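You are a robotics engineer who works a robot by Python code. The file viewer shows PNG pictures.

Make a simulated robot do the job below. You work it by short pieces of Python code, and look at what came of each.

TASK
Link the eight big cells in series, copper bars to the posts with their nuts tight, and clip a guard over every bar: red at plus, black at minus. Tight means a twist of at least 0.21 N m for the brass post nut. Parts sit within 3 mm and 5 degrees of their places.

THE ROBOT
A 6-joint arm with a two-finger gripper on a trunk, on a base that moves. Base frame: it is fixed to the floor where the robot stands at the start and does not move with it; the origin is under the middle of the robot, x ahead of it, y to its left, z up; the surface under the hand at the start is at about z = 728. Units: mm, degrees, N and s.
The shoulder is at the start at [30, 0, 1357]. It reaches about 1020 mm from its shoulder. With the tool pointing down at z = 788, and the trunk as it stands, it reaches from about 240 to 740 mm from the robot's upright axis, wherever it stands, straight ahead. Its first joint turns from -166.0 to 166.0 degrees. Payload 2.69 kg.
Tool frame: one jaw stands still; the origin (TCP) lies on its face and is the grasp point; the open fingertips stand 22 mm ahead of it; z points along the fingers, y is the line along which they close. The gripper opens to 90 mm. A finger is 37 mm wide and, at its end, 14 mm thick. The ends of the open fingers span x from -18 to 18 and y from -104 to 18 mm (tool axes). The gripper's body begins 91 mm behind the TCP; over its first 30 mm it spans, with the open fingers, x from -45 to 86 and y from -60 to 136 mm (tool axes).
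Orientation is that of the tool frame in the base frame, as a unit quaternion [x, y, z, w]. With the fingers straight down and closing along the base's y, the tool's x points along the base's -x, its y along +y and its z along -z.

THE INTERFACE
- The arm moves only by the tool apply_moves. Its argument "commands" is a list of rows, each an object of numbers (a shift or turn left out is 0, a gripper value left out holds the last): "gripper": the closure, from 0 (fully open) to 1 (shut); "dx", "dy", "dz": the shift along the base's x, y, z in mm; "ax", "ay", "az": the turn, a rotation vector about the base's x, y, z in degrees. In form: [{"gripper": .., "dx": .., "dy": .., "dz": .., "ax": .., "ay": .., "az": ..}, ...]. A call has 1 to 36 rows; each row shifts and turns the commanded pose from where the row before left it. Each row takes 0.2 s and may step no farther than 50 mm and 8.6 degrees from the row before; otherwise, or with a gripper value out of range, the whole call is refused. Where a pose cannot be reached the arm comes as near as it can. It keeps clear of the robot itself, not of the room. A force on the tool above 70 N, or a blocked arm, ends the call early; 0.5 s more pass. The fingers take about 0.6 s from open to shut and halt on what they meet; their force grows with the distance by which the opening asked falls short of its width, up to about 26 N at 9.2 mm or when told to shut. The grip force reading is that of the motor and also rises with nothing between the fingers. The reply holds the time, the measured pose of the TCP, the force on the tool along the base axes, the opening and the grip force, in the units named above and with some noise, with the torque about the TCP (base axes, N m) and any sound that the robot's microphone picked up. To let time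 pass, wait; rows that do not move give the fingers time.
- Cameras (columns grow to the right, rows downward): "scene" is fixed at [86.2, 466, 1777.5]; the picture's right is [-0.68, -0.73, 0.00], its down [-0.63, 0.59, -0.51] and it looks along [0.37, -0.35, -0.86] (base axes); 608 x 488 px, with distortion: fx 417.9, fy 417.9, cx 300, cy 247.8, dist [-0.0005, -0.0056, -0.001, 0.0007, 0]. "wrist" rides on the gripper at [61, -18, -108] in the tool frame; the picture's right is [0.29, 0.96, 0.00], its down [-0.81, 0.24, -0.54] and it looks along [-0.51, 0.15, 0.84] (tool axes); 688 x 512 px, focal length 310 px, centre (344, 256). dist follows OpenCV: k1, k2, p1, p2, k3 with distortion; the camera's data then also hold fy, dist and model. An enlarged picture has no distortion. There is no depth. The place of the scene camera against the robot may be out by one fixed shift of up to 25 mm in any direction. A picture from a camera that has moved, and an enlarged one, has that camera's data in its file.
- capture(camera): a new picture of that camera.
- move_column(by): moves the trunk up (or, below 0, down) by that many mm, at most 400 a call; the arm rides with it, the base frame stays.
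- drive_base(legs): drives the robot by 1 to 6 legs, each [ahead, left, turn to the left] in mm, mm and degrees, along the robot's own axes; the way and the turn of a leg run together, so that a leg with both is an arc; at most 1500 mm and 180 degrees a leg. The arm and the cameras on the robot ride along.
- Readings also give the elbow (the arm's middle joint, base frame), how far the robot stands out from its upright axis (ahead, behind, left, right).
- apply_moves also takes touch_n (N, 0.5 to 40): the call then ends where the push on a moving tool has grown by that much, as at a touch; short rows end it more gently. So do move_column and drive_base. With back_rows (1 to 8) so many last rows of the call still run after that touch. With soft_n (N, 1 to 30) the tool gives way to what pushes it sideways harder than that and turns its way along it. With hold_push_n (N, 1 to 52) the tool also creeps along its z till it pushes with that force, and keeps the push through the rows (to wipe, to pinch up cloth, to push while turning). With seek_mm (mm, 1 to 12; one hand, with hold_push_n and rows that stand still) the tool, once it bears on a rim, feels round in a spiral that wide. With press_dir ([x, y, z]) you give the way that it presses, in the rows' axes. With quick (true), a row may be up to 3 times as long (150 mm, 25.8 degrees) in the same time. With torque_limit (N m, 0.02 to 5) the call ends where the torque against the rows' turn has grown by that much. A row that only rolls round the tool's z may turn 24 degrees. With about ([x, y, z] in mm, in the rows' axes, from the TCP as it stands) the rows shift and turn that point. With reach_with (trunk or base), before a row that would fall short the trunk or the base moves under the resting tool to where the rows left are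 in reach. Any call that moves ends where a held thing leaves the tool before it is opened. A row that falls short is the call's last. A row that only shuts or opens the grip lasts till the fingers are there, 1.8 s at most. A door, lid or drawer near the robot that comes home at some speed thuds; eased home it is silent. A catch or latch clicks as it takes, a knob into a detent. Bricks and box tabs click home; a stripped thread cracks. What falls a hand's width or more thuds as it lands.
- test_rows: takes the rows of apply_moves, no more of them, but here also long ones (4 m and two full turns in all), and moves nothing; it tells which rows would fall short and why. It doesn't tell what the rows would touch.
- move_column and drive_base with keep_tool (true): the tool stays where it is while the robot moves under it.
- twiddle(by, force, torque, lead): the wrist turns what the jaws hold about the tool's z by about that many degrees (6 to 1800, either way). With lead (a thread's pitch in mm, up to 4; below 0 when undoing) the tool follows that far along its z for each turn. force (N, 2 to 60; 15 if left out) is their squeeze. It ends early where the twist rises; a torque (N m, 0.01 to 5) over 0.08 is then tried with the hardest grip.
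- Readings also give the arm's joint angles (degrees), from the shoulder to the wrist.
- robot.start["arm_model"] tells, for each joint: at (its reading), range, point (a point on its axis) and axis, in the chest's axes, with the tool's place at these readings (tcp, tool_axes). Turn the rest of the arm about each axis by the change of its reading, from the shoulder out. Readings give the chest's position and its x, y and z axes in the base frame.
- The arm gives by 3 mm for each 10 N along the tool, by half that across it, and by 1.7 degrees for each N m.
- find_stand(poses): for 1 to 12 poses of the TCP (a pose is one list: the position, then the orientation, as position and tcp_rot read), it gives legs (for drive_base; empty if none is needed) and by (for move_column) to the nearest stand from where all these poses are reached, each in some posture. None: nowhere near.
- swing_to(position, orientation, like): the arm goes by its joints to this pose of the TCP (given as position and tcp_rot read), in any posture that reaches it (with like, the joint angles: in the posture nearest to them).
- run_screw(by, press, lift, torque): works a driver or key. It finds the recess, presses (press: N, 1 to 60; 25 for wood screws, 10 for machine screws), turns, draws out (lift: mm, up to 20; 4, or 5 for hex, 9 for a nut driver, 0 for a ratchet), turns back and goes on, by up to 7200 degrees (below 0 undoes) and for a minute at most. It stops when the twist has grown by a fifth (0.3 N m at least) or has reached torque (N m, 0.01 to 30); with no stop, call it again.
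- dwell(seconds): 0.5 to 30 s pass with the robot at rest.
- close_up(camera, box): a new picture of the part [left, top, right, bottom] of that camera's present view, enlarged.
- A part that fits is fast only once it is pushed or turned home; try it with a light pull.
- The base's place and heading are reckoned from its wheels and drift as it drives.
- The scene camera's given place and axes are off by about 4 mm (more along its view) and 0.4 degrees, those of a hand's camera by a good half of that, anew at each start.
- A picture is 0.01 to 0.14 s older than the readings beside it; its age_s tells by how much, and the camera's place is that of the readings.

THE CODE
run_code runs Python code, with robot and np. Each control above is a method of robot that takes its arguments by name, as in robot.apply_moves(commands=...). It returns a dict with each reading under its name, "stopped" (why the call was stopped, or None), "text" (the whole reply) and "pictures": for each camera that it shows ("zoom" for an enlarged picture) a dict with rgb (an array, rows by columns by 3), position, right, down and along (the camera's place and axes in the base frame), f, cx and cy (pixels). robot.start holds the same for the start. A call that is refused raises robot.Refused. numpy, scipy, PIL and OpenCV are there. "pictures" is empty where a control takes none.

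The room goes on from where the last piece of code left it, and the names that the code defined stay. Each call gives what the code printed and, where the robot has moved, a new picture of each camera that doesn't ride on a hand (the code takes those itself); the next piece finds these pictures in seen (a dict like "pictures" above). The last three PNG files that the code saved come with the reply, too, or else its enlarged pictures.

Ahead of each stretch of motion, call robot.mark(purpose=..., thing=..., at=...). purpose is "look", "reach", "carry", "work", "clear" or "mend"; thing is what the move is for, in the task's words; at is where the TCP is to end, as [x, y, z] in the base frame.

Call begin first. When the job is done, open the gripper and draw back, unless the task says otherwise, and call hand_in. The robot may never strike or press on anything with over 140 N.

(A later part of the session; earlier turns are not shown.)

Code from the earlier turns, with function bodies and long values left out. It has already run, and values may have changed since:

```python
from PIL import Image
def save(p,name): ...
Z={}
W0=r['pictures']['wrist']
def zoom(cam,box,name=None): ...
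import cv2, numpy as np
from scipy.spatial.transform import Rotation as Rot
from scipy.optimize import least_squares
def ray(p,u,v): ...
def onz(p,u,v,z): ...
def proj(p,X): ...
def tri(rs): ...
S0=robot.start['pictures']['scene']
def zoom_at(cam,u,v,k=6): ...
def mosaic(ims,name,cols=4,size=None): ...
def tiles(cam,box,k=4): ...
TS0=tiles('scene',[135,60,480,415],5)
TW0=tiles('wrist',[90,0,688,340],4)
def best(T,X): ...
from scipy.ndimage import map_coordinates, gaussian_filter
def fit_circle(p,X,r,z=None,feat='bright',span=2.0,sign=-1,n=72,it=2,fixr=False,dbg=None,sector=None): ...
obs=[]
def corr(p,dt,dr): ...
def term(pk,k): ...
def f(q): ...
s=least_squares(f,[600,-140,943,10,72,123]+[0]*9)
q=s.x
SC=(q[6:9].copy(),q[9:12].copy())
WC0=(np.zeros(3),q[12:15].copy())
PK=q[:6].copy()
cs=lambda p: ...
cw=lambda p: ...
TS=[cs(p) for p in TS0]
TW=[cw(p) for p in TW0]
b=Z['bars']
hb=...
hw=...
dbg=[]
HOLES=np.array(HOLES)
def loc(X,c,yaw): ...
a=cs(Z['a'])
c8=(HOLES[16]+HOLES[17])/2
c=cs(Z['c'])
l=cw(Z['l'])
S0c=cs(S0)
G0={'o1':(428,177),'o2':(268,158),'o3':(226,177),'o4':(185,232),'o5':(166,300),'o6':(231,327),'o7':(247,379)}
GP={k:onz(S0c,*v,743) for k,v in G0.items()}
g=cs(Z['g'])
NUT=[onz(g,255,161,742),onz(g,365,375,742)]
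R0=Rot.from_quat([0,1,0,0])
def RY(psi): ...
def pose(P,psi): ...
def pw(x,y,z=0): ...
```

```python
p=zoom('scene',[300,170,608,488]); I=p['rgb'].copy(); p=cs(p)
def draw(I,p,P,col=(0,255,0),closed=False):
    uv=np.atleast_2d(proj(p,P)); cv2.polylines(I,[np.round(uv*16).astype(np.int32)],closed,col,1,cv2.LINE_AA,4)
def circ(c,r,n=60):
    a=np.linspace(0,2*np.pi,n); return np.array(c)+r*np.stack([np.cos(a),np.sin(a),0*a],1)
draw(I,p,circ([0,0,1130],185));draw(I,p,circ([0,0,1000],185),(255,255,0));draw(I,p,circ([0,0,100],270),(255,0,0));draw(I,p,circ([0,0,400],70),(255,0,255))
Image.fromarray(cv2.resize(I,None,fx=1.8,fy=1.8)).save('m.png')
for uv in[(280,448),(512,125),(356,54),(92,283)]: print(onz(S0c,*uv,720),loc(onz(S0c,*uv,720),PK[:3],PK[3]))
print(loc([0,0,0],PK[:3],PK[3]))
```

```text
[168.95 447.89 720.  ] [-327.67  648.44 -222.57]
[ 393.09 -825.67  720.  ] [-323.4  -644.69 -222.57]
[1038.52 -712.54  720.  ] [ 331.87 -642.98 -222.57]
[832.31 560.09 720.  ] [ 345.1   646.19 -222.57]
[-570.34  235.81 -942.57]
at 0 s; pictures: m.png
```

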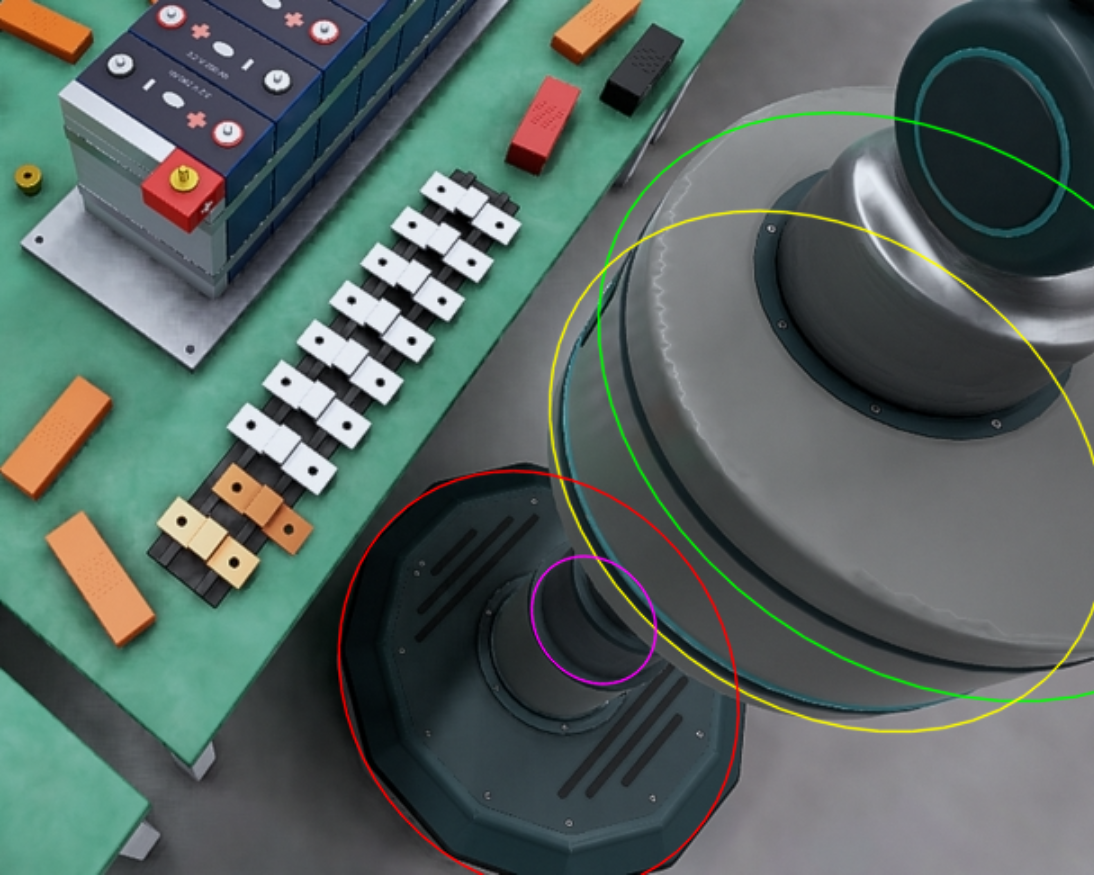

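```python
from scipy.interpolate import PchipInterpolator
ST={'r':robot.start}
def cur():
    r=ST['r']; return np.array(r['position'],float),Rot.from_quat(r['tcp_rot'])
def psi_of(R): 
    m=(R*R0.inv()).as_matrix(); return np.degrees(np.arctan2(m[1,0],m[0,0]))
def show(r):
    P=np.array(r['position']);R=Rot.from_quat(r['tcp_rot'])
    print('t',r['t'],'P',P,'psi %.2f'%psi_of(R),'zax',R.apply([0,0,1]).round(3).tolist(),'F',r['wrist_force'],'T',r['wrist_torque'],'w',r['grip_width'],'gf',r['gripper_force'],'stop',r['stopped'],{k:v for k,v in r.items() if 'sound' in k or 'heard' in k})
def mv(rows,**kw):
    r=robot.apply_moves(commands=rows,**kw); ST['r']=r; show(r); return r
def row(d=(0,0,0),a=(0,0,0),g=None):
    o=dict(dx=float(d[0]),dy=float(d[1]),dz=float(d[2]),ax=float(a[0]),ay=float(a[1]),az=float(a[2]))
    if g is not None:o['gripper']=float(np.clip(g,0,1))
    return o
def path(way,R1=None,g=None,turn=(0,1),gw=(0,1),g0=None,rad=60,v=44,w=7.8,acc=14,start=None,rv=None):
    """rows through way points with rounded corners; the turn to R1 runs over the share `turn` of the way"""
    P0,Rs=start if start is not None else cur()
    pts=[P0]+[np.array(p,float) for p in way]; dense=[pts[0]]
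    for i in range(1,len(pts)-1):
        a,b,c=pts[i-1],pts[i],pts[i+1]; la,lc=np.linalg.norm(a-b),np.linalg.norm(c-b)
        r_=rad[i-1] if hasattr(rad,'__len__') else rad
        A=b+(a-b)/la*min(r_,la*(0.5 if i>1 else 0.9)); C=b+(c-b)/lc*min(r_,lc*(0.5 if i<len(pts)-2 else 0.9))
        for t in np.linspace(0,1,25): dense.append((1-t)**2*A+2*t*(1-t)*b+t*t*C)
    dense.append(pts[-1]); dense=np.array(dense)
    s=np.r_[0,np.cumsum(np.linalg.norm(np.diff(dense,axis=0),axis=1)+1e-9)]; L=s[-1]
    u=np.linspace(0,1,601); X=np.stack([np.interp(u*L,s,dense[:,k]) for k in range(3)],1)
    if rv is None: rv=(R1*Rs.inv()).as_rotvec(degrees=True) if R1 is not None else np.zeros(3)
    rv=np.array(rv,float)
    x=np.clip((u-turn[0])/(turn[1]-turn[0]),0,1); fr=0.5*x+0.5*x*x*(3-2*x)
    c=np.r_[0,np.cumsum(np.maximum(np.diff(u)*L,np.diff(fr)*np.linalg.norm(rv)/w*v)+1e-9)]; C=c[-1]
    n=1
    while True:
        k=np.arange(n); st=np.minimum(np.minimum((k+1)*acc,(n-k)*acc*0.8),v)
        if st.sum()>=C: break
        n+=1
    cc=np.r_[0,np.cumsum(st)]*C/st.sum(); uu=np.interp(cc,c,u)
    XX=np.stack([np.interp(uu,u,X[:,k]) for k in range(3)],1); ff=np.interp(uu,u,fr)
    rows=[]
    for i in range(n):
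        gg=None
        if g is not None:
            if g0 is None: gg=g if uu[i+1]>=gw[0] else None
            else: gg=g0+(g-g0)*np.clip((uu[i+1]-gw[0])/(gw[1]-gw[0]),0,1)
        rows.append(row(XX[i+1]-XX[i],rv*(ff[i+1]-ff[i]),gg))
    return rows
def run(rows,**kw):
    while rows:
        r=mv(rows[:36],**kw); rows=rows[36:]
        if r['stopped']: break
    return r
def test(rows):
    return robot.test_rows(commands=rows)['text']
def leg(P,psi,P0=None,psi0=None):
    if P0 is None: P0,Rs=cur(); psi0=psi_of(Rs)
    return row(np.array(P)-P0,(0,0,psi-psi0))
for nm,(x,y) in {'7f8f':(61.5,-216),'5f6f':(61.5,-72),'1f2f':(61.5,216),'cu-':(-61.5,-282),'cu+':(-61.5,282)}.items():
    for psi,o in((-80.2,15),(99.8,-15)):
        print(nm,psi,test([leg(pw(x+o,y,100),psi),row((0,0,-50)),row((0,0,-28))]))
```

```text
7f8f -80.2 every row is in reach
7f8f 99.8 every row is in reach
5f6f -80.2 every row is in reach
5f6f 99.8 every row is in reach
1f2f -80.2 every row is in reach
1f2f 99.8 every row is in reach
cu- -80.2 every row is in reach
cu- 99.8 every row is in reach
cu+ -80.2 every row is in reach
cu+ 99.8 every row is in reach
at 0 s; pictures: scene
```

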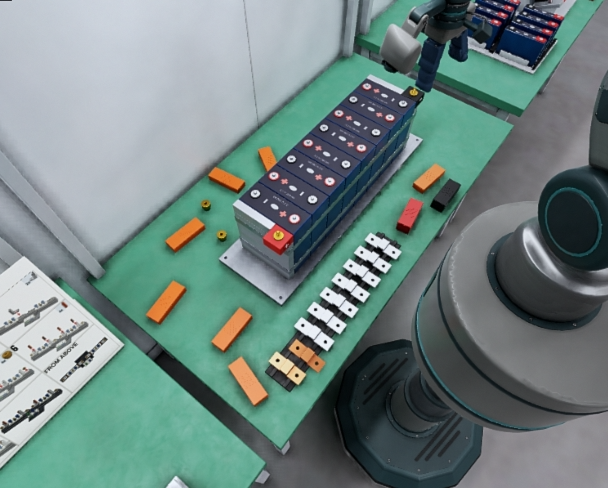

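```python
BARS=[(HOLES[2*i]+HOLES[2*i+1])/2 for i in range(9)]
YAW=9.79
ex=np.array([np.cos(np.radians(YAW)),np.sin(np.radians(YAW)),0]); ey=np.array([-ex[1],ex[0],0]); ez=np.array([0,0,1.])
tgt=BARS[0]+18*ey; tgt[2]=805
robot.mark(purpose='reach',thing='silver bar 1',at=[*map(float,tgt[:2]),754.])
rows=path([tgt+[0,0,130],tgt],RY(YAW),g=0.52,g0=0,gw=(0.1,0.7),turn=(0,0.8)); print(len(rows),test(rows))
r=run(rows); print(r['text'])
r=robot.capture(camera='wrist'); W1=r['pictures']['wrist']; save(W1,'w.png'); print({a:b for a,b in W1.items() if a!='rgb'})
```

```text
13 every row is in reach
t 3.7 P [360.2 -96.7 807.5] psi 9.64 zax [0.004, 0.0, -1.0] F [1.0, -0.4, 0.7] T [-0.02, -0.01, -0.03] w 43.1 gf 0.2 stop None {}
t: 3.7
position: [360.2, -96.7, 807.5]
tcp_rot: [-0.084, 0.996, 0.0, 0.002]
wrist_force: [1.0, -0.4, 0.7]
wrist_torque: [-0.02, -0.01, -0.03]
grip_width: 43.1
gripper_force: 0.2
joint angles: [16.4, 75.7, 0.0, 119.9, -0.4, -16.0, -25.8]
elbow: [414.7, -113.9, 1418.3]
joints allow a turn about the tool's z of: [200.0, -140.0]
trunk travel left (down, up): [-425.0, 115.0]
robot x, y, heading: [-1.2, 0.1, -0.1]
stands out: [497.0, 270.0, 270.0, 270.0]
chest position: [4.6, -1.6, 1356.5]
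chest axes: [[1.0, 0.0, -0.0031], [0.0, 1.0, 0.0008], [0.0031, -0.0008, 1.0]]
{'position': array([ 303.3, -124.8,  915.7]), 'right': array([-0.45,  0.89, -0.  ]), 'down': array([0.75, 0.38, 0.54]), 'along': array([ 0.48,  0.24, -0.84]), 'f': 310.0, 'cx': 344.0, 'cy': 256.0, 'age_s': 0.041}
at 4 s; pictures: scene, w.png
```

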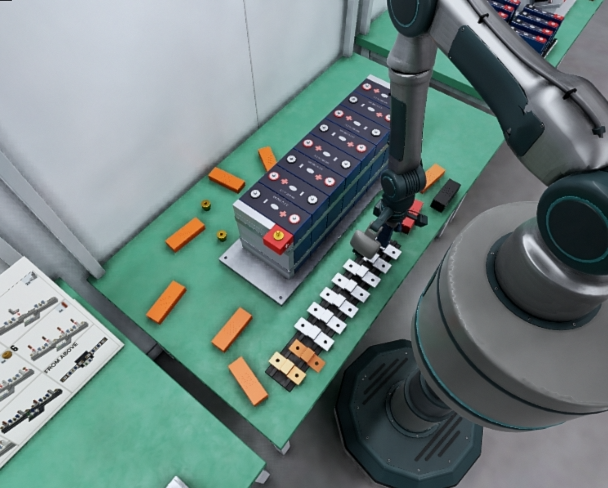

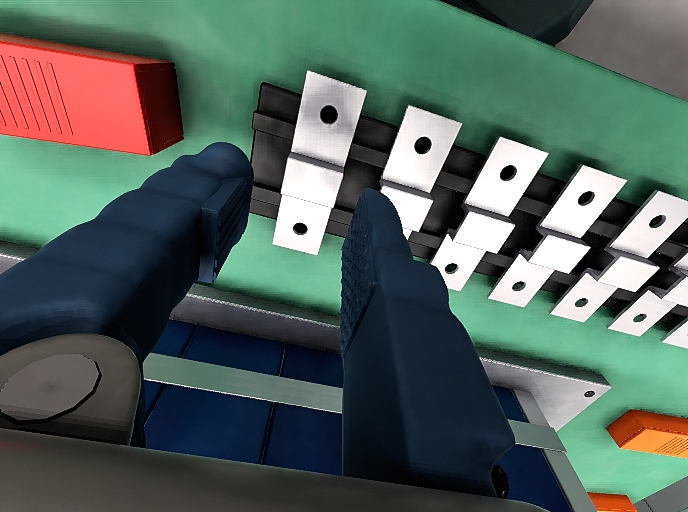

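```python
a=zoom('wrist',[170,110,430,330],'f1'); b=zoom('scene',[350,205,430,275],'f2')
T1=tiles('wrist',[240,40,688,350],3); print(len(T1))
mosaic([cv2.resize(a['rgb'],None,fx=1.5,fy=1.5,interpolation=cv2.INTER_CUBIC)],'m',1)
```

```text
9
at 4 s; pictures: f1.png, f2.png, m.png
```

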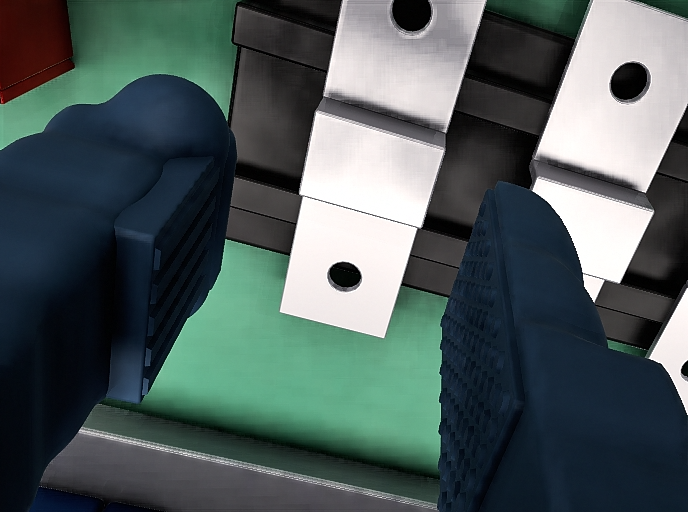

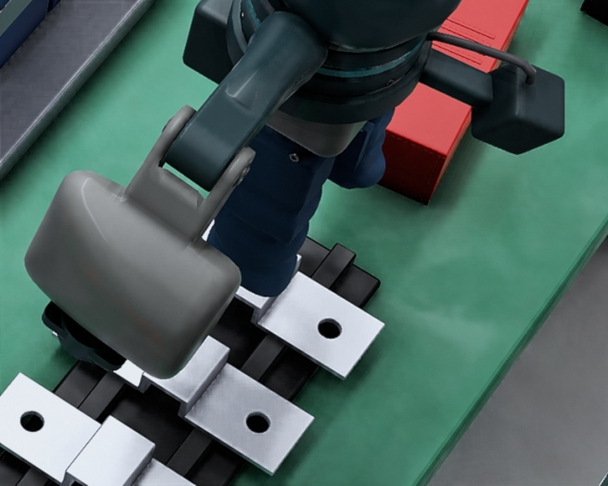

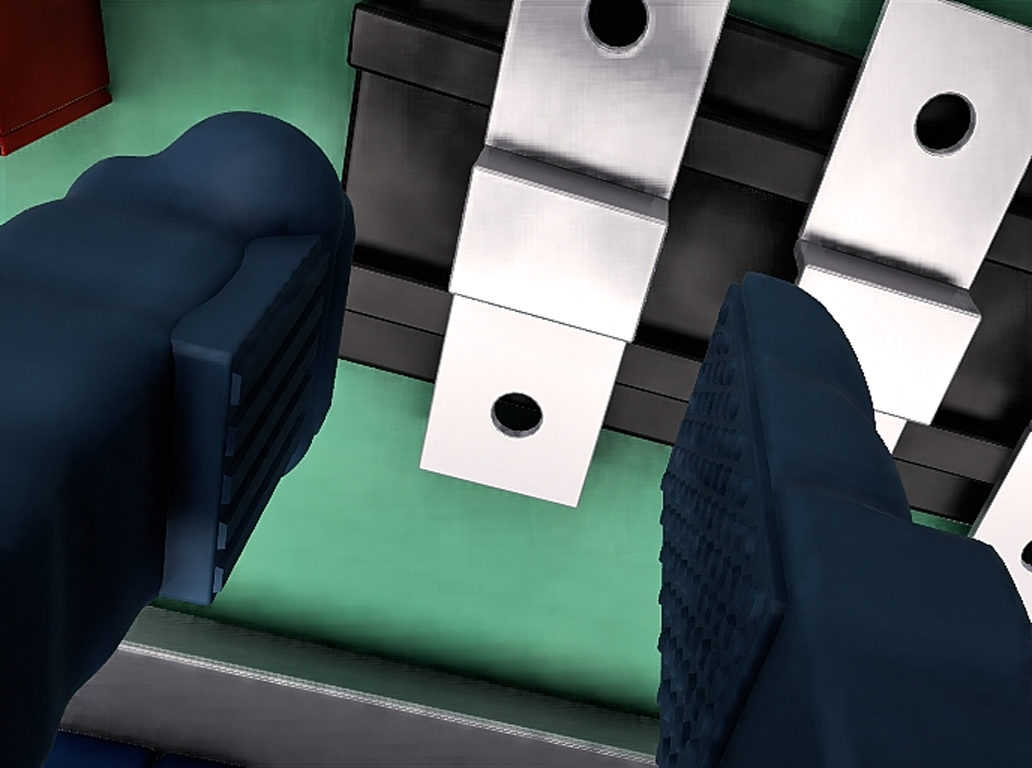

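```python
def toolcam(p,r=None):
    r=r or ST['r']; P=np.array(r['position']);R=Rot.from_quat(r['tcp_rot'])
    q=dict(p); q['position']=R.inv().apply(p['position']-P)
    for k in('right','down','along'): q[k]=R.inv().apply(p[k])
    return q
for p,r in((W0,robot.start),(W1,ST['r'])):
    q=toolcam(p,r); print(q['position'],q['right'].round(4).tolist(),q['down'].round(4).tolist(),q['along'].round(4).tolist())
a=toolcam(Z['f1'])
def onax(p,u,v,k,val):
    o,d=ray(p,u,v); return o+d*(val-o[k])/d[k]
def sym(p,A,B):
    s=least_squares(lambda q:np.r_[proj(p,q)-A,proj(p,q*[-1,1,1])-B],[15,-40,0]); return s.x,s.fun
print('moving pad base',sym(a,(155,236),(143,402)), sym(a,(116,227),(107,400)))
for uv in[(218,158),(155,236),(165,162),(116,227),(160,74),(235,150)]: print(uv,[onax(a,*uv,0,x) for x in(10,14,18)])
print('fixed'); 
for uv in[(497,183),(490,192),(520,405),(443,320),(440,370)]: print(uv,onax(a,*uv,1,0))
I=cv2.resize(np.clip(Z['f1']['rgb']*2.2,0,255).astype(np.uint8),None,fx=2,fy=2,interpolation=cv2.INTER_CUBIC); Image.fromarray(I).save('m.png')
```

```text
[  62.44  -18.28 -109.09] [0.2902, 0.957, 0.0019] [-0.8066, 0.2456, -0.5378] [-0.5151, 0.1546, 0.8431]
[  60.37  -18.21 -108.44] [0.2901, 0.957, 0.0014] [-0.8072, 0.2457, -0.5368] [-0.514, 0.1545, 0.8437]
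moving pad base (array([ 13.66, -42.26, -24.9 ]), array([ 1.74,  0.17, -2.01, -0.19])) (array([ 13.97, -46.82, -25.81]), array([ 0.82,  0.05, -0.95, -0.06]))
(218, 158) [array([ 10.  , -44.54,  14.05]), array([ 14.  , -42.45,   4.32]), array([ 18.  , -40.36,  -5.41])]
(155, 236) [array([ 10.  , -44.36, -18.42]), array([ 14.  , -42.29, -25.57]), array([ 18.  , -40.21, -32.72])]
(165, 162) [array([ 10.  , -51.07,   6.31]), array([ 14.  , -48.46,  -2.8 ]), array([ 18.  , -45.85, -11.92])]
(116, 227) [array([ 10.  , -49.38, -18.75]), array([ 14.  , -46.91, -25.87]), array([ 18.  , -44.43, -33.  ])]
(160, 74) [array([ 10.  , -66.18,  49.61]), array([ 14.  , -62.37,  37.06]), array([ 18.  , -58.56,  24.51])]
(235, 150) [array([ 10.  , -43.04,  19.83]), array([ 14.  , -41.06,   9.64]), array([ 18.  , -39.09,  -0.54])]
fixed
(497, 183) [25.93  0.   -4.48]
(490, 192) [23.16  0.   -1.24]
(520, 405) [ 23.38   0.   -55.65]
(443, 320) [-2.32  0.    0.68]
(440, 370) [ -3.74   0.   -12.77]
at 4 s; pictures: m.png
```

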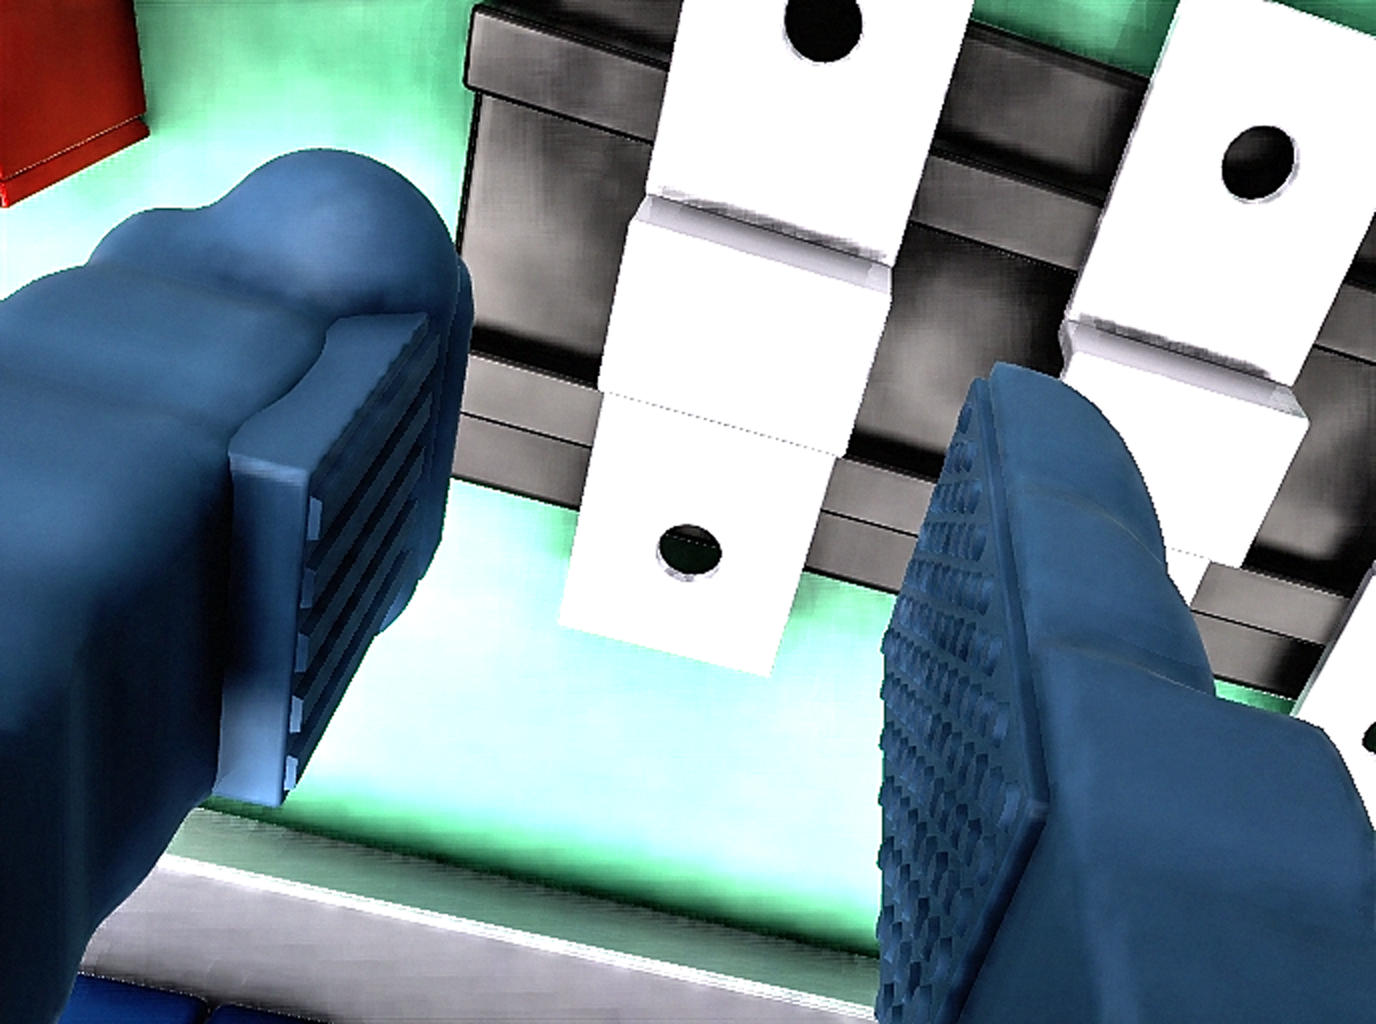

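```python
print(robot.capture(camera='wrist')['text']); print(robot.capture(camera='wrist')['taken'])
A=cv2.resize(np.clip(Z['k']['rgb'][0:340,0:240]*2.2,0,255).astype(np.uint8),None,fx=3,fy=3,interpolation=cv2.INTER_CUBIC)
B=cv2.resize(np.clip(Z['j']['rgb'][120:460,190:490]*1.8,0,255).astype(np.uint8),None,fx=3,fy=3,interpolation=cv2.INTER_CUBIC)
Image.fromarray(np.hstack([A,B])).save('m.png')
```

```text
taken
at 4 s; pictures: m.png
```

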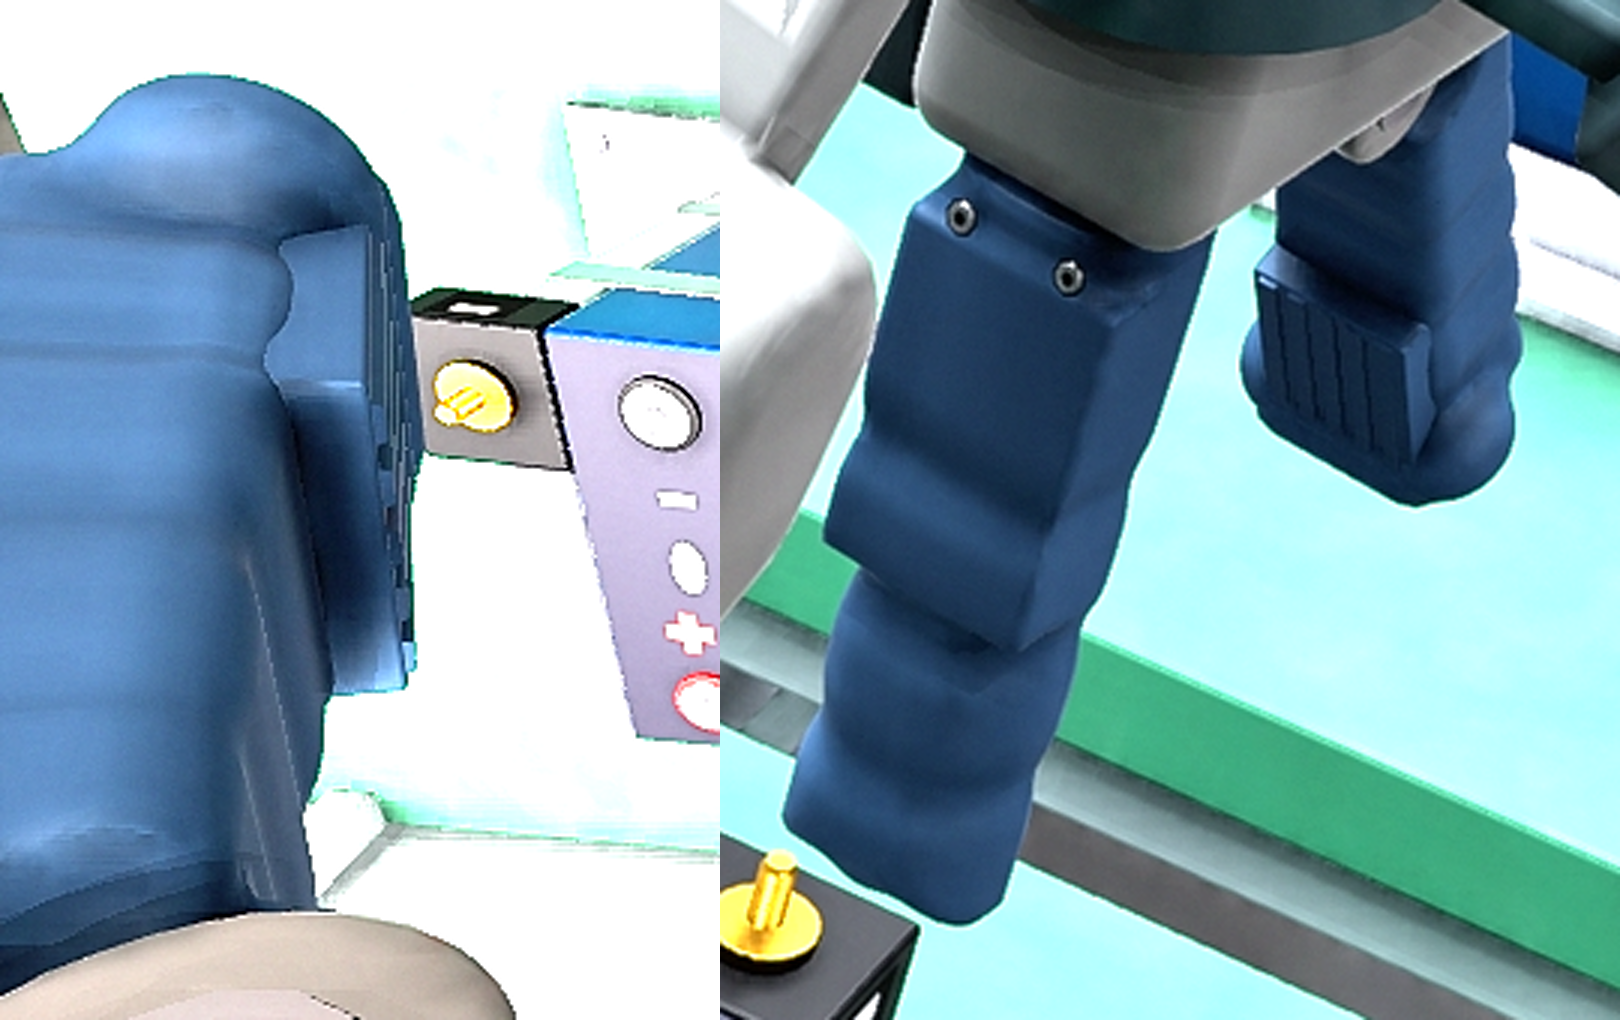

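```python
kk=cw(Z['k']); jj=cs(Z['j']); t0=toolcam(W0,robot.start)
# tool frame from the camera's own data
CT=np.array([61,-18,-108.]); 
def camR(p): return np.stack([p['right'],p['down'],p['along']],1)
MT=np.stack([[0.2902,0.957,0.0016],[-0.8069,0.2456,-0.5373],[-0.5146,0.1545,0.8434]],1); MT=Rot.from_matrix(MT).as_matrix()
def toolpose(p):
    R=Rot.from_matrix(camR(p)@MT.T); return np.array(p['position'])-R.apply(CT),R
Pt,Rt=toolpose(W0); print(Pt,toolpose(W1)[0])
for nm,A,B in(('near tip',(122.3,75),(420.7,274)),('near base',(120.3,128),(418,236.7)),('far base',(133.7,229),(368.7,210)),('fixed near tip',(459,124),(279,426)),('tip',(68,24),(440,283))):
    X,e=tri([ray(kk,*A),ray(jj,*B)]); print(nm,Rt.inv().apply(X-Pt),np.round(e,1))
k0=toolcam(Z['k'],robot.start)
print(sym(k0,(120.3,128),(133.7,229)))
print('hinge',[onax(toolcam(W1),49,388,0,x) for x in(16,20,24,28)])
```

```text
[ 437.14 -213.08 1206.03] [360.78 -96.81 807.9 ]
near tip [ 14.9  -86.6   -6.51] [0.1 0.1]
near base [ 14.82 -71.1  -31.92] [0.1 0.1]
far base [-11.68 -70.99 -31.97] [0.3 0.3]
fixed near tip [17.48  5.52 24.02] [0.4 0.4]
tip [  17.34 -108.14    7.58] [1.5 1.5]
(array([ 13.97, -73.29, -29.8 ]), array([-0.02,  0.  ,  0.02, -0.  ]))
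hinge [array([ 16.  , -43.71, -84.41]), array([ 20.  , -41.41, -86.58]), array([ 24.  , -39.11, -88.75]), array([ 28.  , -36.81, -90.91])]
at 4 s; pictures: none, as the robot has not moved
```

```python
dbg=[];O1=[]
for i in range(14):
    X=HOLES[i].copy(); X[2]=734.1
    p,m=best(T1,X)
    if m<25: continue
    Y,r,res=fit_circle(p,X,4.7,feat='gray',sign=1,span=4,it=4,dbg=dbg); print(i,Y,Y-X,round(r,2),round(res,3)); O1.append((i,p,Y,r,res))
mosaic(dbg,'m',6)
p=Z['f1']
for uv in[(236,5),(233,42),(330,72),(232,177),(228,207),(226,238),(417,228),(410,258),(405,286)]: print(uv,[loc(onz(p,*uv,z),BARS[0],YAW)[:2] for z in(725,731)])
```

```text
0 [ 401.75 -108.67  734.1 ] [1.05 0.58 0.  ] 4.85 0.051
1 [ 330.43 -120.92  734.1 ] [0.67 0.56 0.  ] 4.44 0.046
2 [389.93 -57.53 734.1 ] [-1.41 -2.48  0.  ] 4.78 0.336
3 [321.22 -66.6  734.1 ] [0.81 0.69 0.  ] 4.87 0.066
4 [382.95   0.04 734.1 ] [0.97 0.86 0.  ] 4.82 0.063
5 [311.9 -12.3 734.1] [0.83 0.77 0.  ] 4.93 0.075
6 [373.57  54.37 734.1 ] [0.92 1.01 0.  ] 4.81 0.074
7 [302.5   42.04 734.1 ] [0.81 0.88 0.  ] 4.87 0.099
8 [364.21 108.72 734.1 ] [0.94 1.12 0.  ] 4.77 0.091
9 [293.03  96.32 734.1 ] [0.67 0.98 0.  ] 4.8 0.058
10 [354.82 163.09 734.1 ] [0.9  1.31 0.  ] 4.74 0.083
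(236, 5) [array([-22.84, -40.62]), array([-24.09, -39.31])]
(233, 42) [array([-14.18, -40.19]), array([-15.71, -38.88])]
(330, 72) [array([-14.1 , -15.63]), array([-15.63, -15.1 ])]
(232, 177) [array([ 20.85, -35.76]), array([ 18.22, -34.6 ])]
(228, 207) [array([ 29.96, -35.67]), array([ 27.05, -34.51])]
(226, 238) [array([ 39.67, -34.97]), array([ 36.45, -33.83])]
(417, 228) [array([20.76, 16.92]), array([18.14, 16.42])]
(410, 258) [array([30.5 , 17.48]), array([27.57, 16.97])]
(405, 286) [array([39.91, 18.48]), array([36.69, 17.94])]
at 4 s; pictures: m.png
```

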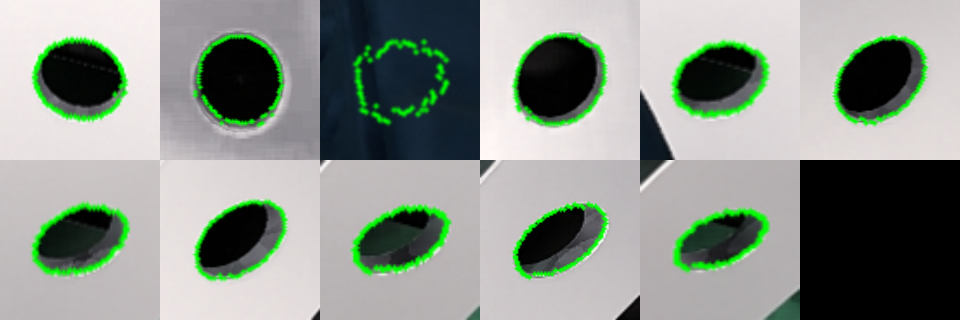

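```python
LOG=[]
def snap(name=None):
    p=robot.capture(camera='wrist')['pictures']['wrist']; ST['p']=p
    P,R=toolpose(p); ST['cam']=(P,R); r=ST['r']
    LOG.append((P,R,np.array(r['position']),Rot.from_quat(r['tcp_rot'])))
    print('cam-derived',P,'psi %.2f'%psi_of(R),'zax',R.apply([0,0,1]).round(4).tolist(),'reading-cam',np.array(r['position'])-P)
    if name: save(p,name+'.png')
    return p
snap()
B0=BARS[0]+[0.86,0.57,0]
tgt=B0+16.5*ey; tgt[2]=764
robot.mark(purpose='reach',thing='silver bar 1',at=[*map(float,tgt[:2]),754.])
rows=path([tgt],RY(YAW),start=ST['cam'],acc=10); r=run(rows); snap()
zoom('wrist',[190,100,450,330],'f1')
```

```text
cam-derived [360.78 -96.81 807.9 ] psi 9.64 zax [0.0033, 0.0002, -1.0] reading-cam [-0.58  0.11 -0.4 ]
t 4.9 P [363.9 -97.3 763.5] psi 9.64 zax [0.004, 0.0, -1.0] F [0.3, -0.1, 0.5] T [0.03, 0.03, 0.02] w 43.1 gf 0.2 stop None {}
cam-derived [364.81 -97.46 763.62] psi 9.75 zax [0.0031, 0.0016, -1.0] reading-cam [-0.91  0.16 -0.12]
at 5 s; pictures: scene, f1.png
```

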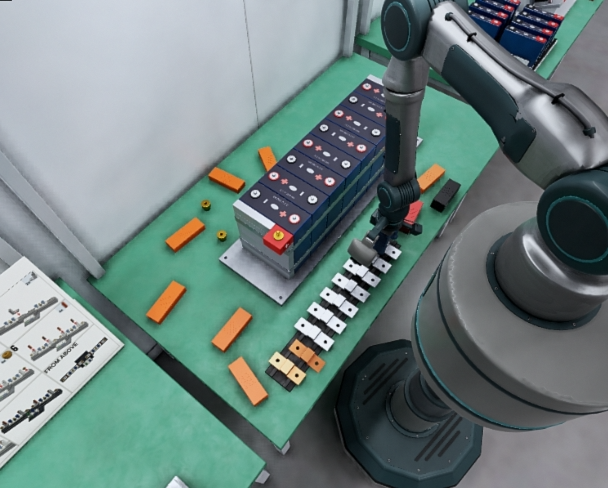

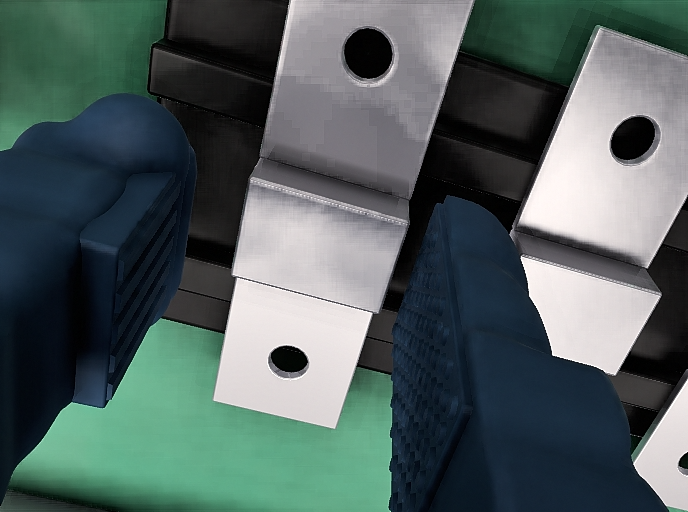

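```python
def edge_obs(p,segs,span,step=2.0,mask=None,sig=1.0):
    """for 3D segments: the nearest strong edge across each, within span px"""
    if '_g' not in p or p.get('_sig')!=sig: p['_g']=gaussian_filter(p['rgb'].astype(np.float32),(sig,sig,0)); p['_sig']=sig
    G=p['_g']; h,w=G.shape[:2]; out=[]
    for si,(A,B) in enumerate(segs):
        n=max(3,int(np.linalg.norm(B-A)/step)); t=(np.arange(n)+0.5)/n
        uv=proj(p,A+t[:,None]*(B-A)); d=proj(p,B)-proj(p,A); 
        if np.linalg.norm(d)<1e-6: continue
        d/=np.linalg.norm(d); nn=np.array([-d[1],d[0]])
        s=np.arange(-span,span+0.01,0.5); Q=uv[:,None,:]+s[None,:,None]*nn
        ok=(Q[...,0].min(1)>1)&(Q[...,0].max(1)<w-2)&(Q[...,1].min(1)>1)&(Q[...,1].max(1)<h-2)
        if not ok.any(): continue
        V=np.stack([map_coordinates(G[...,c],[Q[...,1],Q[...,0]],order=1,mode='nearest') for c in range(3)],-1)
        g=np.linalg.norm(np.gradient(V,axis=1),axis=2)*2
        j=(g*(1-0.4*(s/span)**2))[:,1:-1].argmax(1)+1; k=np.arange(n)
        gm,g0,gp=g[k,j-1],g[k,j],g[k,j+1]; dj=np.clip(0.5*(gm-gp)/np.minimum(gm-2*g0+gp,-1e-9),-1,1)
        E=uv+(s[j]+0.5*dj)[:,None]*nn; ok&=g0>3
        if mask is not None: ok&=mask(p,uv)
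        for i in np.where(ok)[0]: out.append((si,t[i],E[i,0],E[i,1],nn[0],nn[1]))
    return np.array(out).reshape(-1,6)
def fit_model(pics,model,q0,sig0,spans=(12,6,3),mask=None,name=None,step=1.5):
    q0=np.array(q0,float); q=q0.copy(); sig0=np.array(sig0,float)
    for span in spans:
        OB=[edge_obs(p,model(q,p),span,step,mask) for p in pics]
        def f(x):
            r=[]
            for p,o in zip(pics,OB):
                if not len(o): continue
                S=np.array(model(x,p)); S=S[o[:,0].astype(int)]
                uv=np.atleast_2d(proj(p,S[:,0]+o[:,1:2]*(S[:,1]-S[:,0]))); e=((uv-o[:,2:4])*o[:,4:6]).sum(1)
                c=max(0.7,span/5); r.append(np.sign(e)*c*np.sqrt(np.log1p((e/c)**2)))
            return np.r_[np.concatenate(r),(x-q0)/sig0]
        s=least_squares(f,q); q=s.x
    res=np.median(abs(s.fun[:-len(q)]))
    if name:
        ims=[]
        for p,o in zip(pics,OB):
            I=p['rgb'].copy()
            for A,B in model(q,p): draw(I,p,[A,B],(0,255,0))
            for e in o: I[int(round(e[3])),int(round(e[2]))]=(255,0,255)
            ims.append(I)
        mosaic(ims,name,min(2,len(ims)))
    return q,res
def notfinger(p,uv):
    G=p['_g']; h,w=G.shape[:2]; ok=np.ones(len(uv),bool)
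    for du,dv in((0,0),(6,0),(-6,0),(0,6),(0,-6)):
        c=G[np.clip(uv[:,1]+dv,0,h-1).astype(int),np.clip(uv[:,0]+du,0,w-1).astype(int)]
        ok&=~((c[:,2]>1.7*c[:,0]+4)&(c[:,2]>1.15*c[:,1])&(c[:,2]<130))
    return ok
def bar_model(L,pit):
    def m(q,p):
        R=Rot.from_euler('ZYX',q[3:6],degrees=True); c=np.array(q[:3]); hw=15.; o=R.inv().apply(p['position']-c)
        S=[]
        for sx in(1,-1):
            x0=13 if o[0]*sx>0 else 20
            for sy in(1,-1):
                if o[1]*sy<hw+2: S.append([(sx*x0,sy*hw,0),(sx*(L/2-1),sy*hw,0)])
            if o[0]*sx<L/2+2: S.append([(sx*L/2,-hw+1,0),(sx*L/2,hw-1,0)])
            else: S.append([(sx*L/2,-hw+1,-3),(sx*L/2,hw-1,-3)])
        for sy in(1,-1):
            if o[1]*sy<hw+2: S.append([(-10,sy*hw,q[6]),(10,sy*hw,q[6])])
        return [(c+R.apply(A),c+R.apply(B)) for A,B in S]
    return m
p=zoom('wrist',[210,40,470,330],'f1')
q,res=fit_model([p],bar_model(106,72),[*B0,YAW,0,0,7],[3,3,3,2,1,1,3],mask=notfinger,name='m'); print(q,res)
print(loc(ST['cam'][0],q[:3],YAW))
```

```text
[ 366.4  -114.48  737.87    9.53    4.2    -1.01   11.6 ] 0.3339957374230228
[ 1.33 17.04 25.76]
at 5 s; pictures: f1.png, m.png
```

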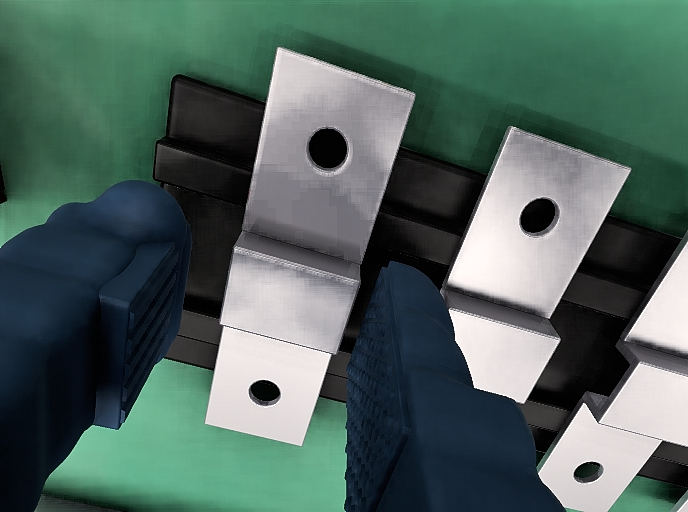

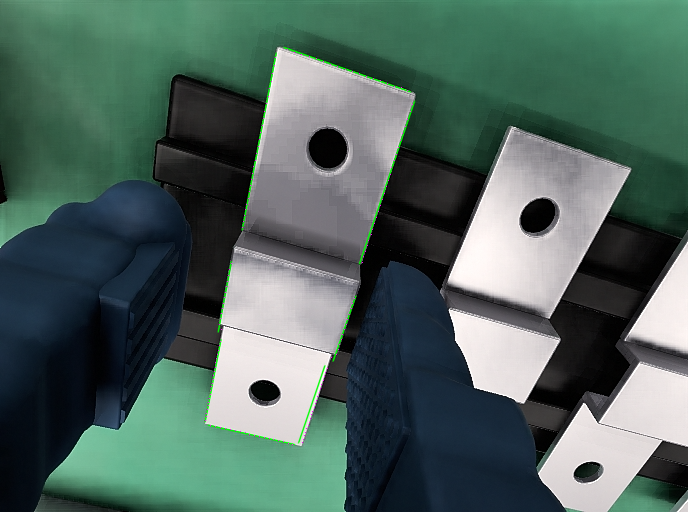

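```python
dbg=[];H=[]
for X in(B0+36*ex,B0-36*ex):
    Y,r_,res=fit_circle(p,X,4.7,feat='gray',sign=1,span=2,it=3,dbg=dbg); H.append(Y); print(Y,r_,res)
print(np.linalg.norm(H[0]-H[1]),(H[0]+H[1])/2)
c=(H[0]+H[1])/2
for uv in[(277,47.5),(415.5,94),(205.5,424),(303,446.5),(242.5,231),(360.5,265)]: print(uv,loc(onz(p,*uv,c[2]),c,YAW))
for z in(6,7,8,9): print(z,[loc(onz(p,*uv,c[2]+z),c,YAW)[:2] for uv in[(233,246.5),(361,282),(220,323),(336,353)]])
```

```text
[ 401.8  -108.08  734.05] 4.731232602374135 0.04335567518534056
[ 331.05 -120.29  734.05] 4.5893207300797645 0.10000484084743144
71.79872335252477 [ 366.42 -114.19  734.05]
(277, 47.5) [-52.44 -15.81   0.  ]
(415.5, 94) [-52.72  15.7    0.  ]
(205.5, 424) [ 52.85 -15.15   0.  ]
(303, 446.5) [52.77 16.37  0.  ]
(242.5, 231) [-11.04 -15.47   0.  ]
(360.5, 265) [-11.11  15.85   0.  ]
6 [array([ -8.69, -16.37]), array([-8.96, 16.58]), array([ 13.09, -15.97]), array([12.95, 16.21])]
7 [array([ -9.08, -16.26]), array([-9.35, 16.45]), array([ 12.53, -15.86]), array([12.39, 16.08])]
8 [array([ -9.47, -16.14]), array([-9.73, 16.31]), array([ 11.97, -15.74]), array([11.84, 15.94])]
9 [array([ -9.86, -16.03]), array([-10.12,  16.17]), array([ 11.42, -15.63]), array([11.28, 15.81])]
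at 5 s; pictures: none, as the robot has not moved
```

```python
B0=c.copy()
d=-1.2*ex
r=mv([row(d+[0,0,-4]),row((0,0,-3)),row((0,0,-2)),row((0,0,-2)),row((0,0,-1.5)),row((0,0,-1.5)),row((0,0,-1))],touch_n=2.5); print(r['text']); snap()
```

```text
t 6.5 P [363.6 -96.7 754.6] psi 9.64 zax [0.004, 0.0, -1.0] F [0.0, -0.4, 0.8] T [0.01, -0.01, -0.03] w 43.1 gf 0.0 stop stopped in row 5: the force on the tool changed by as much as was asked; the commanded pose now lies on the row's line, as far along as the tool got {}
t: 6.5
position: [363.6, -96.7, 754.6]
tcp_rot: [-0.084, 0.996, 0.0, 0.002]
wrist_force: [0.0, -0.4, 0.8]
wrist_torque: [0.01, -0.01, -0.03]
grip_width: 43.1
gripper_force: 0.0
joint angles: [16.4, 83.3, 0.0, 112.7, -0.4, -16.3, -25.9]
elbow: [421.2, -116.5, 1363.0]
joints allow a turn about the tool's z of: [200.0, -140.0]
trunk travel left (down, up): [-425.0, 115.0]
robot x, y, heading: [-1.2, 0.1, -0.1]
stands out: [502.0, 270.0, 270.0, 270.0]
chest position: [4.6, -1.5, 1356.5]
chest axes: [[1.0, 0.0, -0.0031], [0.0, 1.0, 0.0007], [0.0031, -0.0007, 1.0]]
stopped in row 5: the force on the tool changed by as much as was asked; the commanded pose now lies on the row's line, as far along as the tool got
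cam-derived [364.   -97.34 755.4 ] psi 9.73 zax [0.0039, 0.0029, -1.0] reading-cam [-0.4   0.64 -0.8 ]
at 6 s; pictures: scene
```

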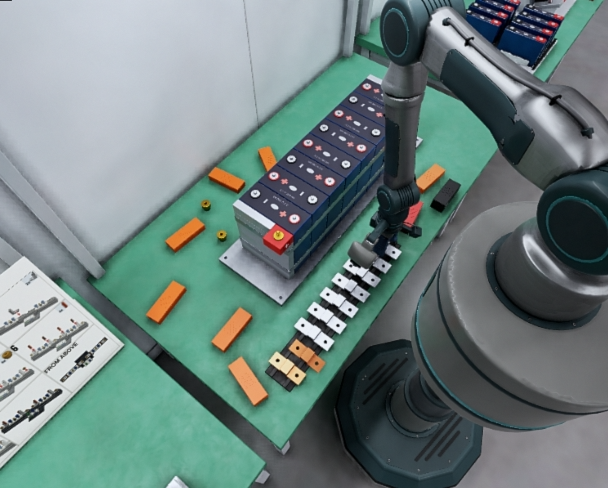

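```python
robot.mark(purpose='reach',thing='silver bar 1',at=[363.9,-98.5,755.5])
r=mv([row(-1.5*ey+[0,0,0.5],g=0.62),row(g=1.0),row(g=1.0)]); snap()
p=zoom('wrist',[210,40,470,330],'f1')
```

```text
t 7.4 P [361.4 -99.4 755.8] psi 9.76 zax [0.002, 0.004, -1.0] F [0.1, 0.6, -0.6] T [-0.02, 0.01, 0.01] w 31.4 gf 25.6 stop None {}
cam-derived [ 362.19 -100.25  755.3 ] psi 9.61 zax [-0.0014, 0.0029, -1.0] reading-cam [-0.79  0.85  0.5 ]
at 7 s; pictures: scene, f1.png
```

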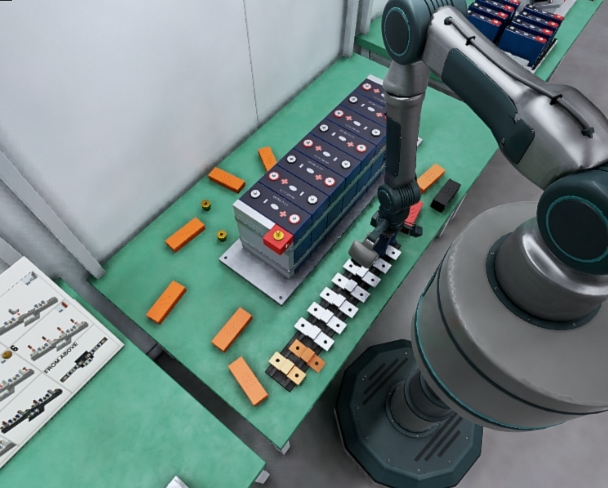

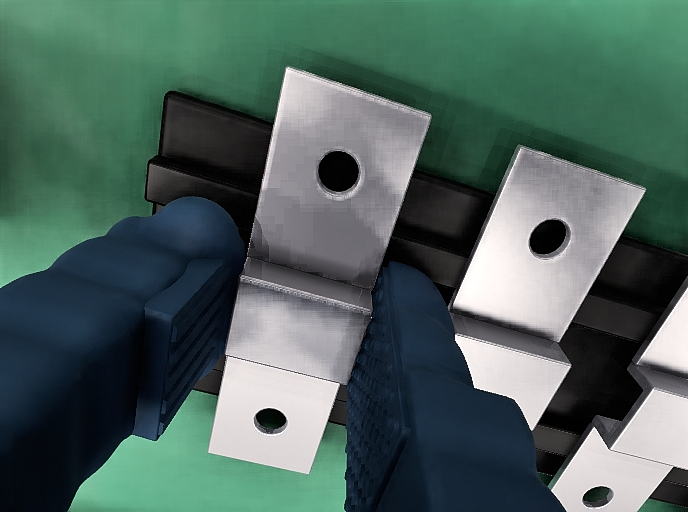

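```python
def tcam(p):
    """the picture with its camera put into the tool frame"""
    q=dict(p); q['position']=CT.copy(); q['right'],q['down'],q['along']=MT[:,0],MT[:,1],MT[:,2]; return q
def bar_segs(L,R,c,o,hw=15.8,hh=11.):
    S=[]
    for sx in(1,-1):
        x0=13 if o[0]*sx>0 else 24
        for sy in(1,-1): S.append([(sx*x0,sy*hw,0 if o[1]*sy<hw else -3),(sx*(L/2-1.5),sy*hw,0 if o[1]*sy<hw else -3)])
        zz=0 if o[0]*sx<L/2 else -3
        S.append([(sx*L/2,-hw+1.5,zz),(sx*L/2,hw-1.5,zz)])
    return [(c+R.apply(A),c+R.apply(B)) for A,B in S]
FL=Rot.from_euler('y',180,degrees=True)   # a thing's own axes (z up) as seen in the tool frame
def held_bar(L=105.7,name='m',q0=(0,-14,21,0,0,0)):
    p=tcam(zoom('wrist',[210,40,470,330]))
    def m(q,p):
        R=FL*Rot.from_euler('ZYX',q[3:6],degrees=True); c=np.array(q[:3]); return bar_segs(L,R,c,R.inv().apply(p['position']-c))
    q,res=fit_model([p],m,q0,[3,3,3,3,3,3],spans=(25,14,7,3,2),mask=notfinger,name=name)
    print('bar in tool',q,'res %.2f'%res); return q
qb=held_bar()
def tcp_for(c,Rb,q):
    """TCP pose that puts the held thing (pose q in the tool) at c, Rb"""
    Rt=Rb*(FL*Rot.from_euler('ZYX',q[3:6],degrees=True)).inv(); return np.array(c)-Rt.apply(q[:3]),Rt
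RZ=lambda a:Rot.from_euler('z',a,degrees=True)
P,R=tcp_for(pw(61.5,-216,3+20),RZ(99.79),qb); print(P,psi_of(R),R.apply([0,0,1]))
P0,_=cur()
rows=path([[P0[0],P0[1],1040],[P[0],P[1],1040],P],R,turn=(0.35,0.92),rad=(110,45)); print(len(rows),test(rows))
```

```text
bar in tool [ -1.11 -13.28  19.85   0.23   0.33  -0.49] res 0.14
[ 686.75 -341.15  985.52] 99.55278050448815 [-0.01  0.   -1.  ]
22 every row is in reach
at 7 s; pictures: scene, m.png
```

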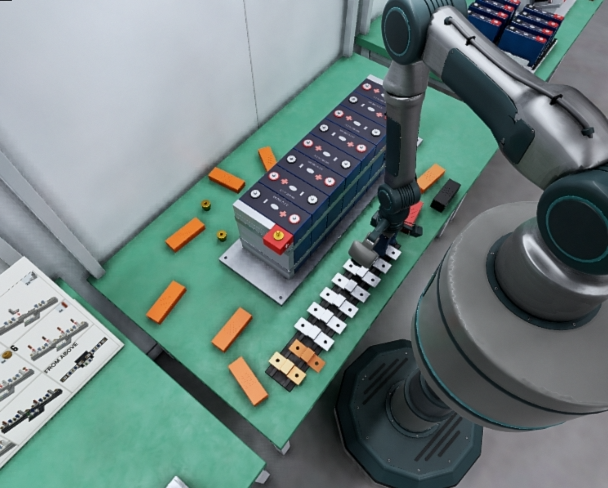

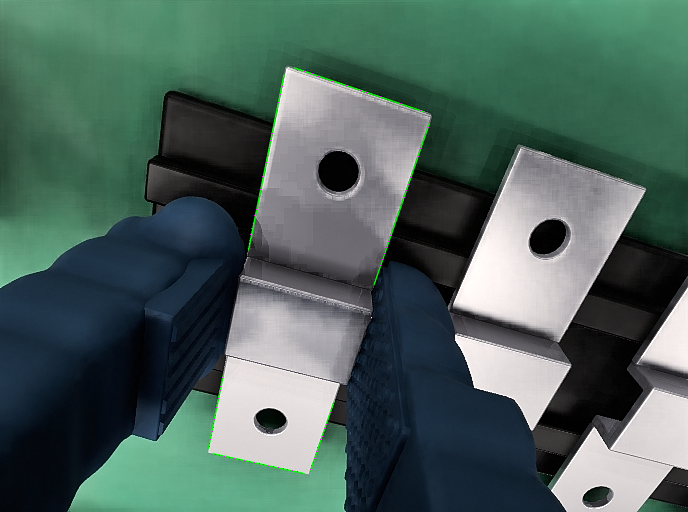

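```python
robot.mark(purpose='carry',thing='silver bar 1',at=[float(P[0]),float(P[1]),965.5])
r=run(rows); p=snap('w')
qb=held_bar(106)
```

```text
t 12.4 P [ 687.8 -341.9  985. ] psi 99.82 zax [-0.006, 0.005, -1.0] F [-0.4, -0.1, 0.5] T [-0.02, -0.01, 0.01] w 31.4 gf 25.9 stop None {}
cam-derived [ 688.41 -341.84  986.07] psi 99.53 zax [-0.0078, 0.0008, -1.0] reading-cam [-0.61 -0.06 -1.07]
bar in tool [ -1.11 -13.26  19.63   0.27   0.69  -0.36] res 0.13
at 12 s; pictures: scene, w.png, m.png
```

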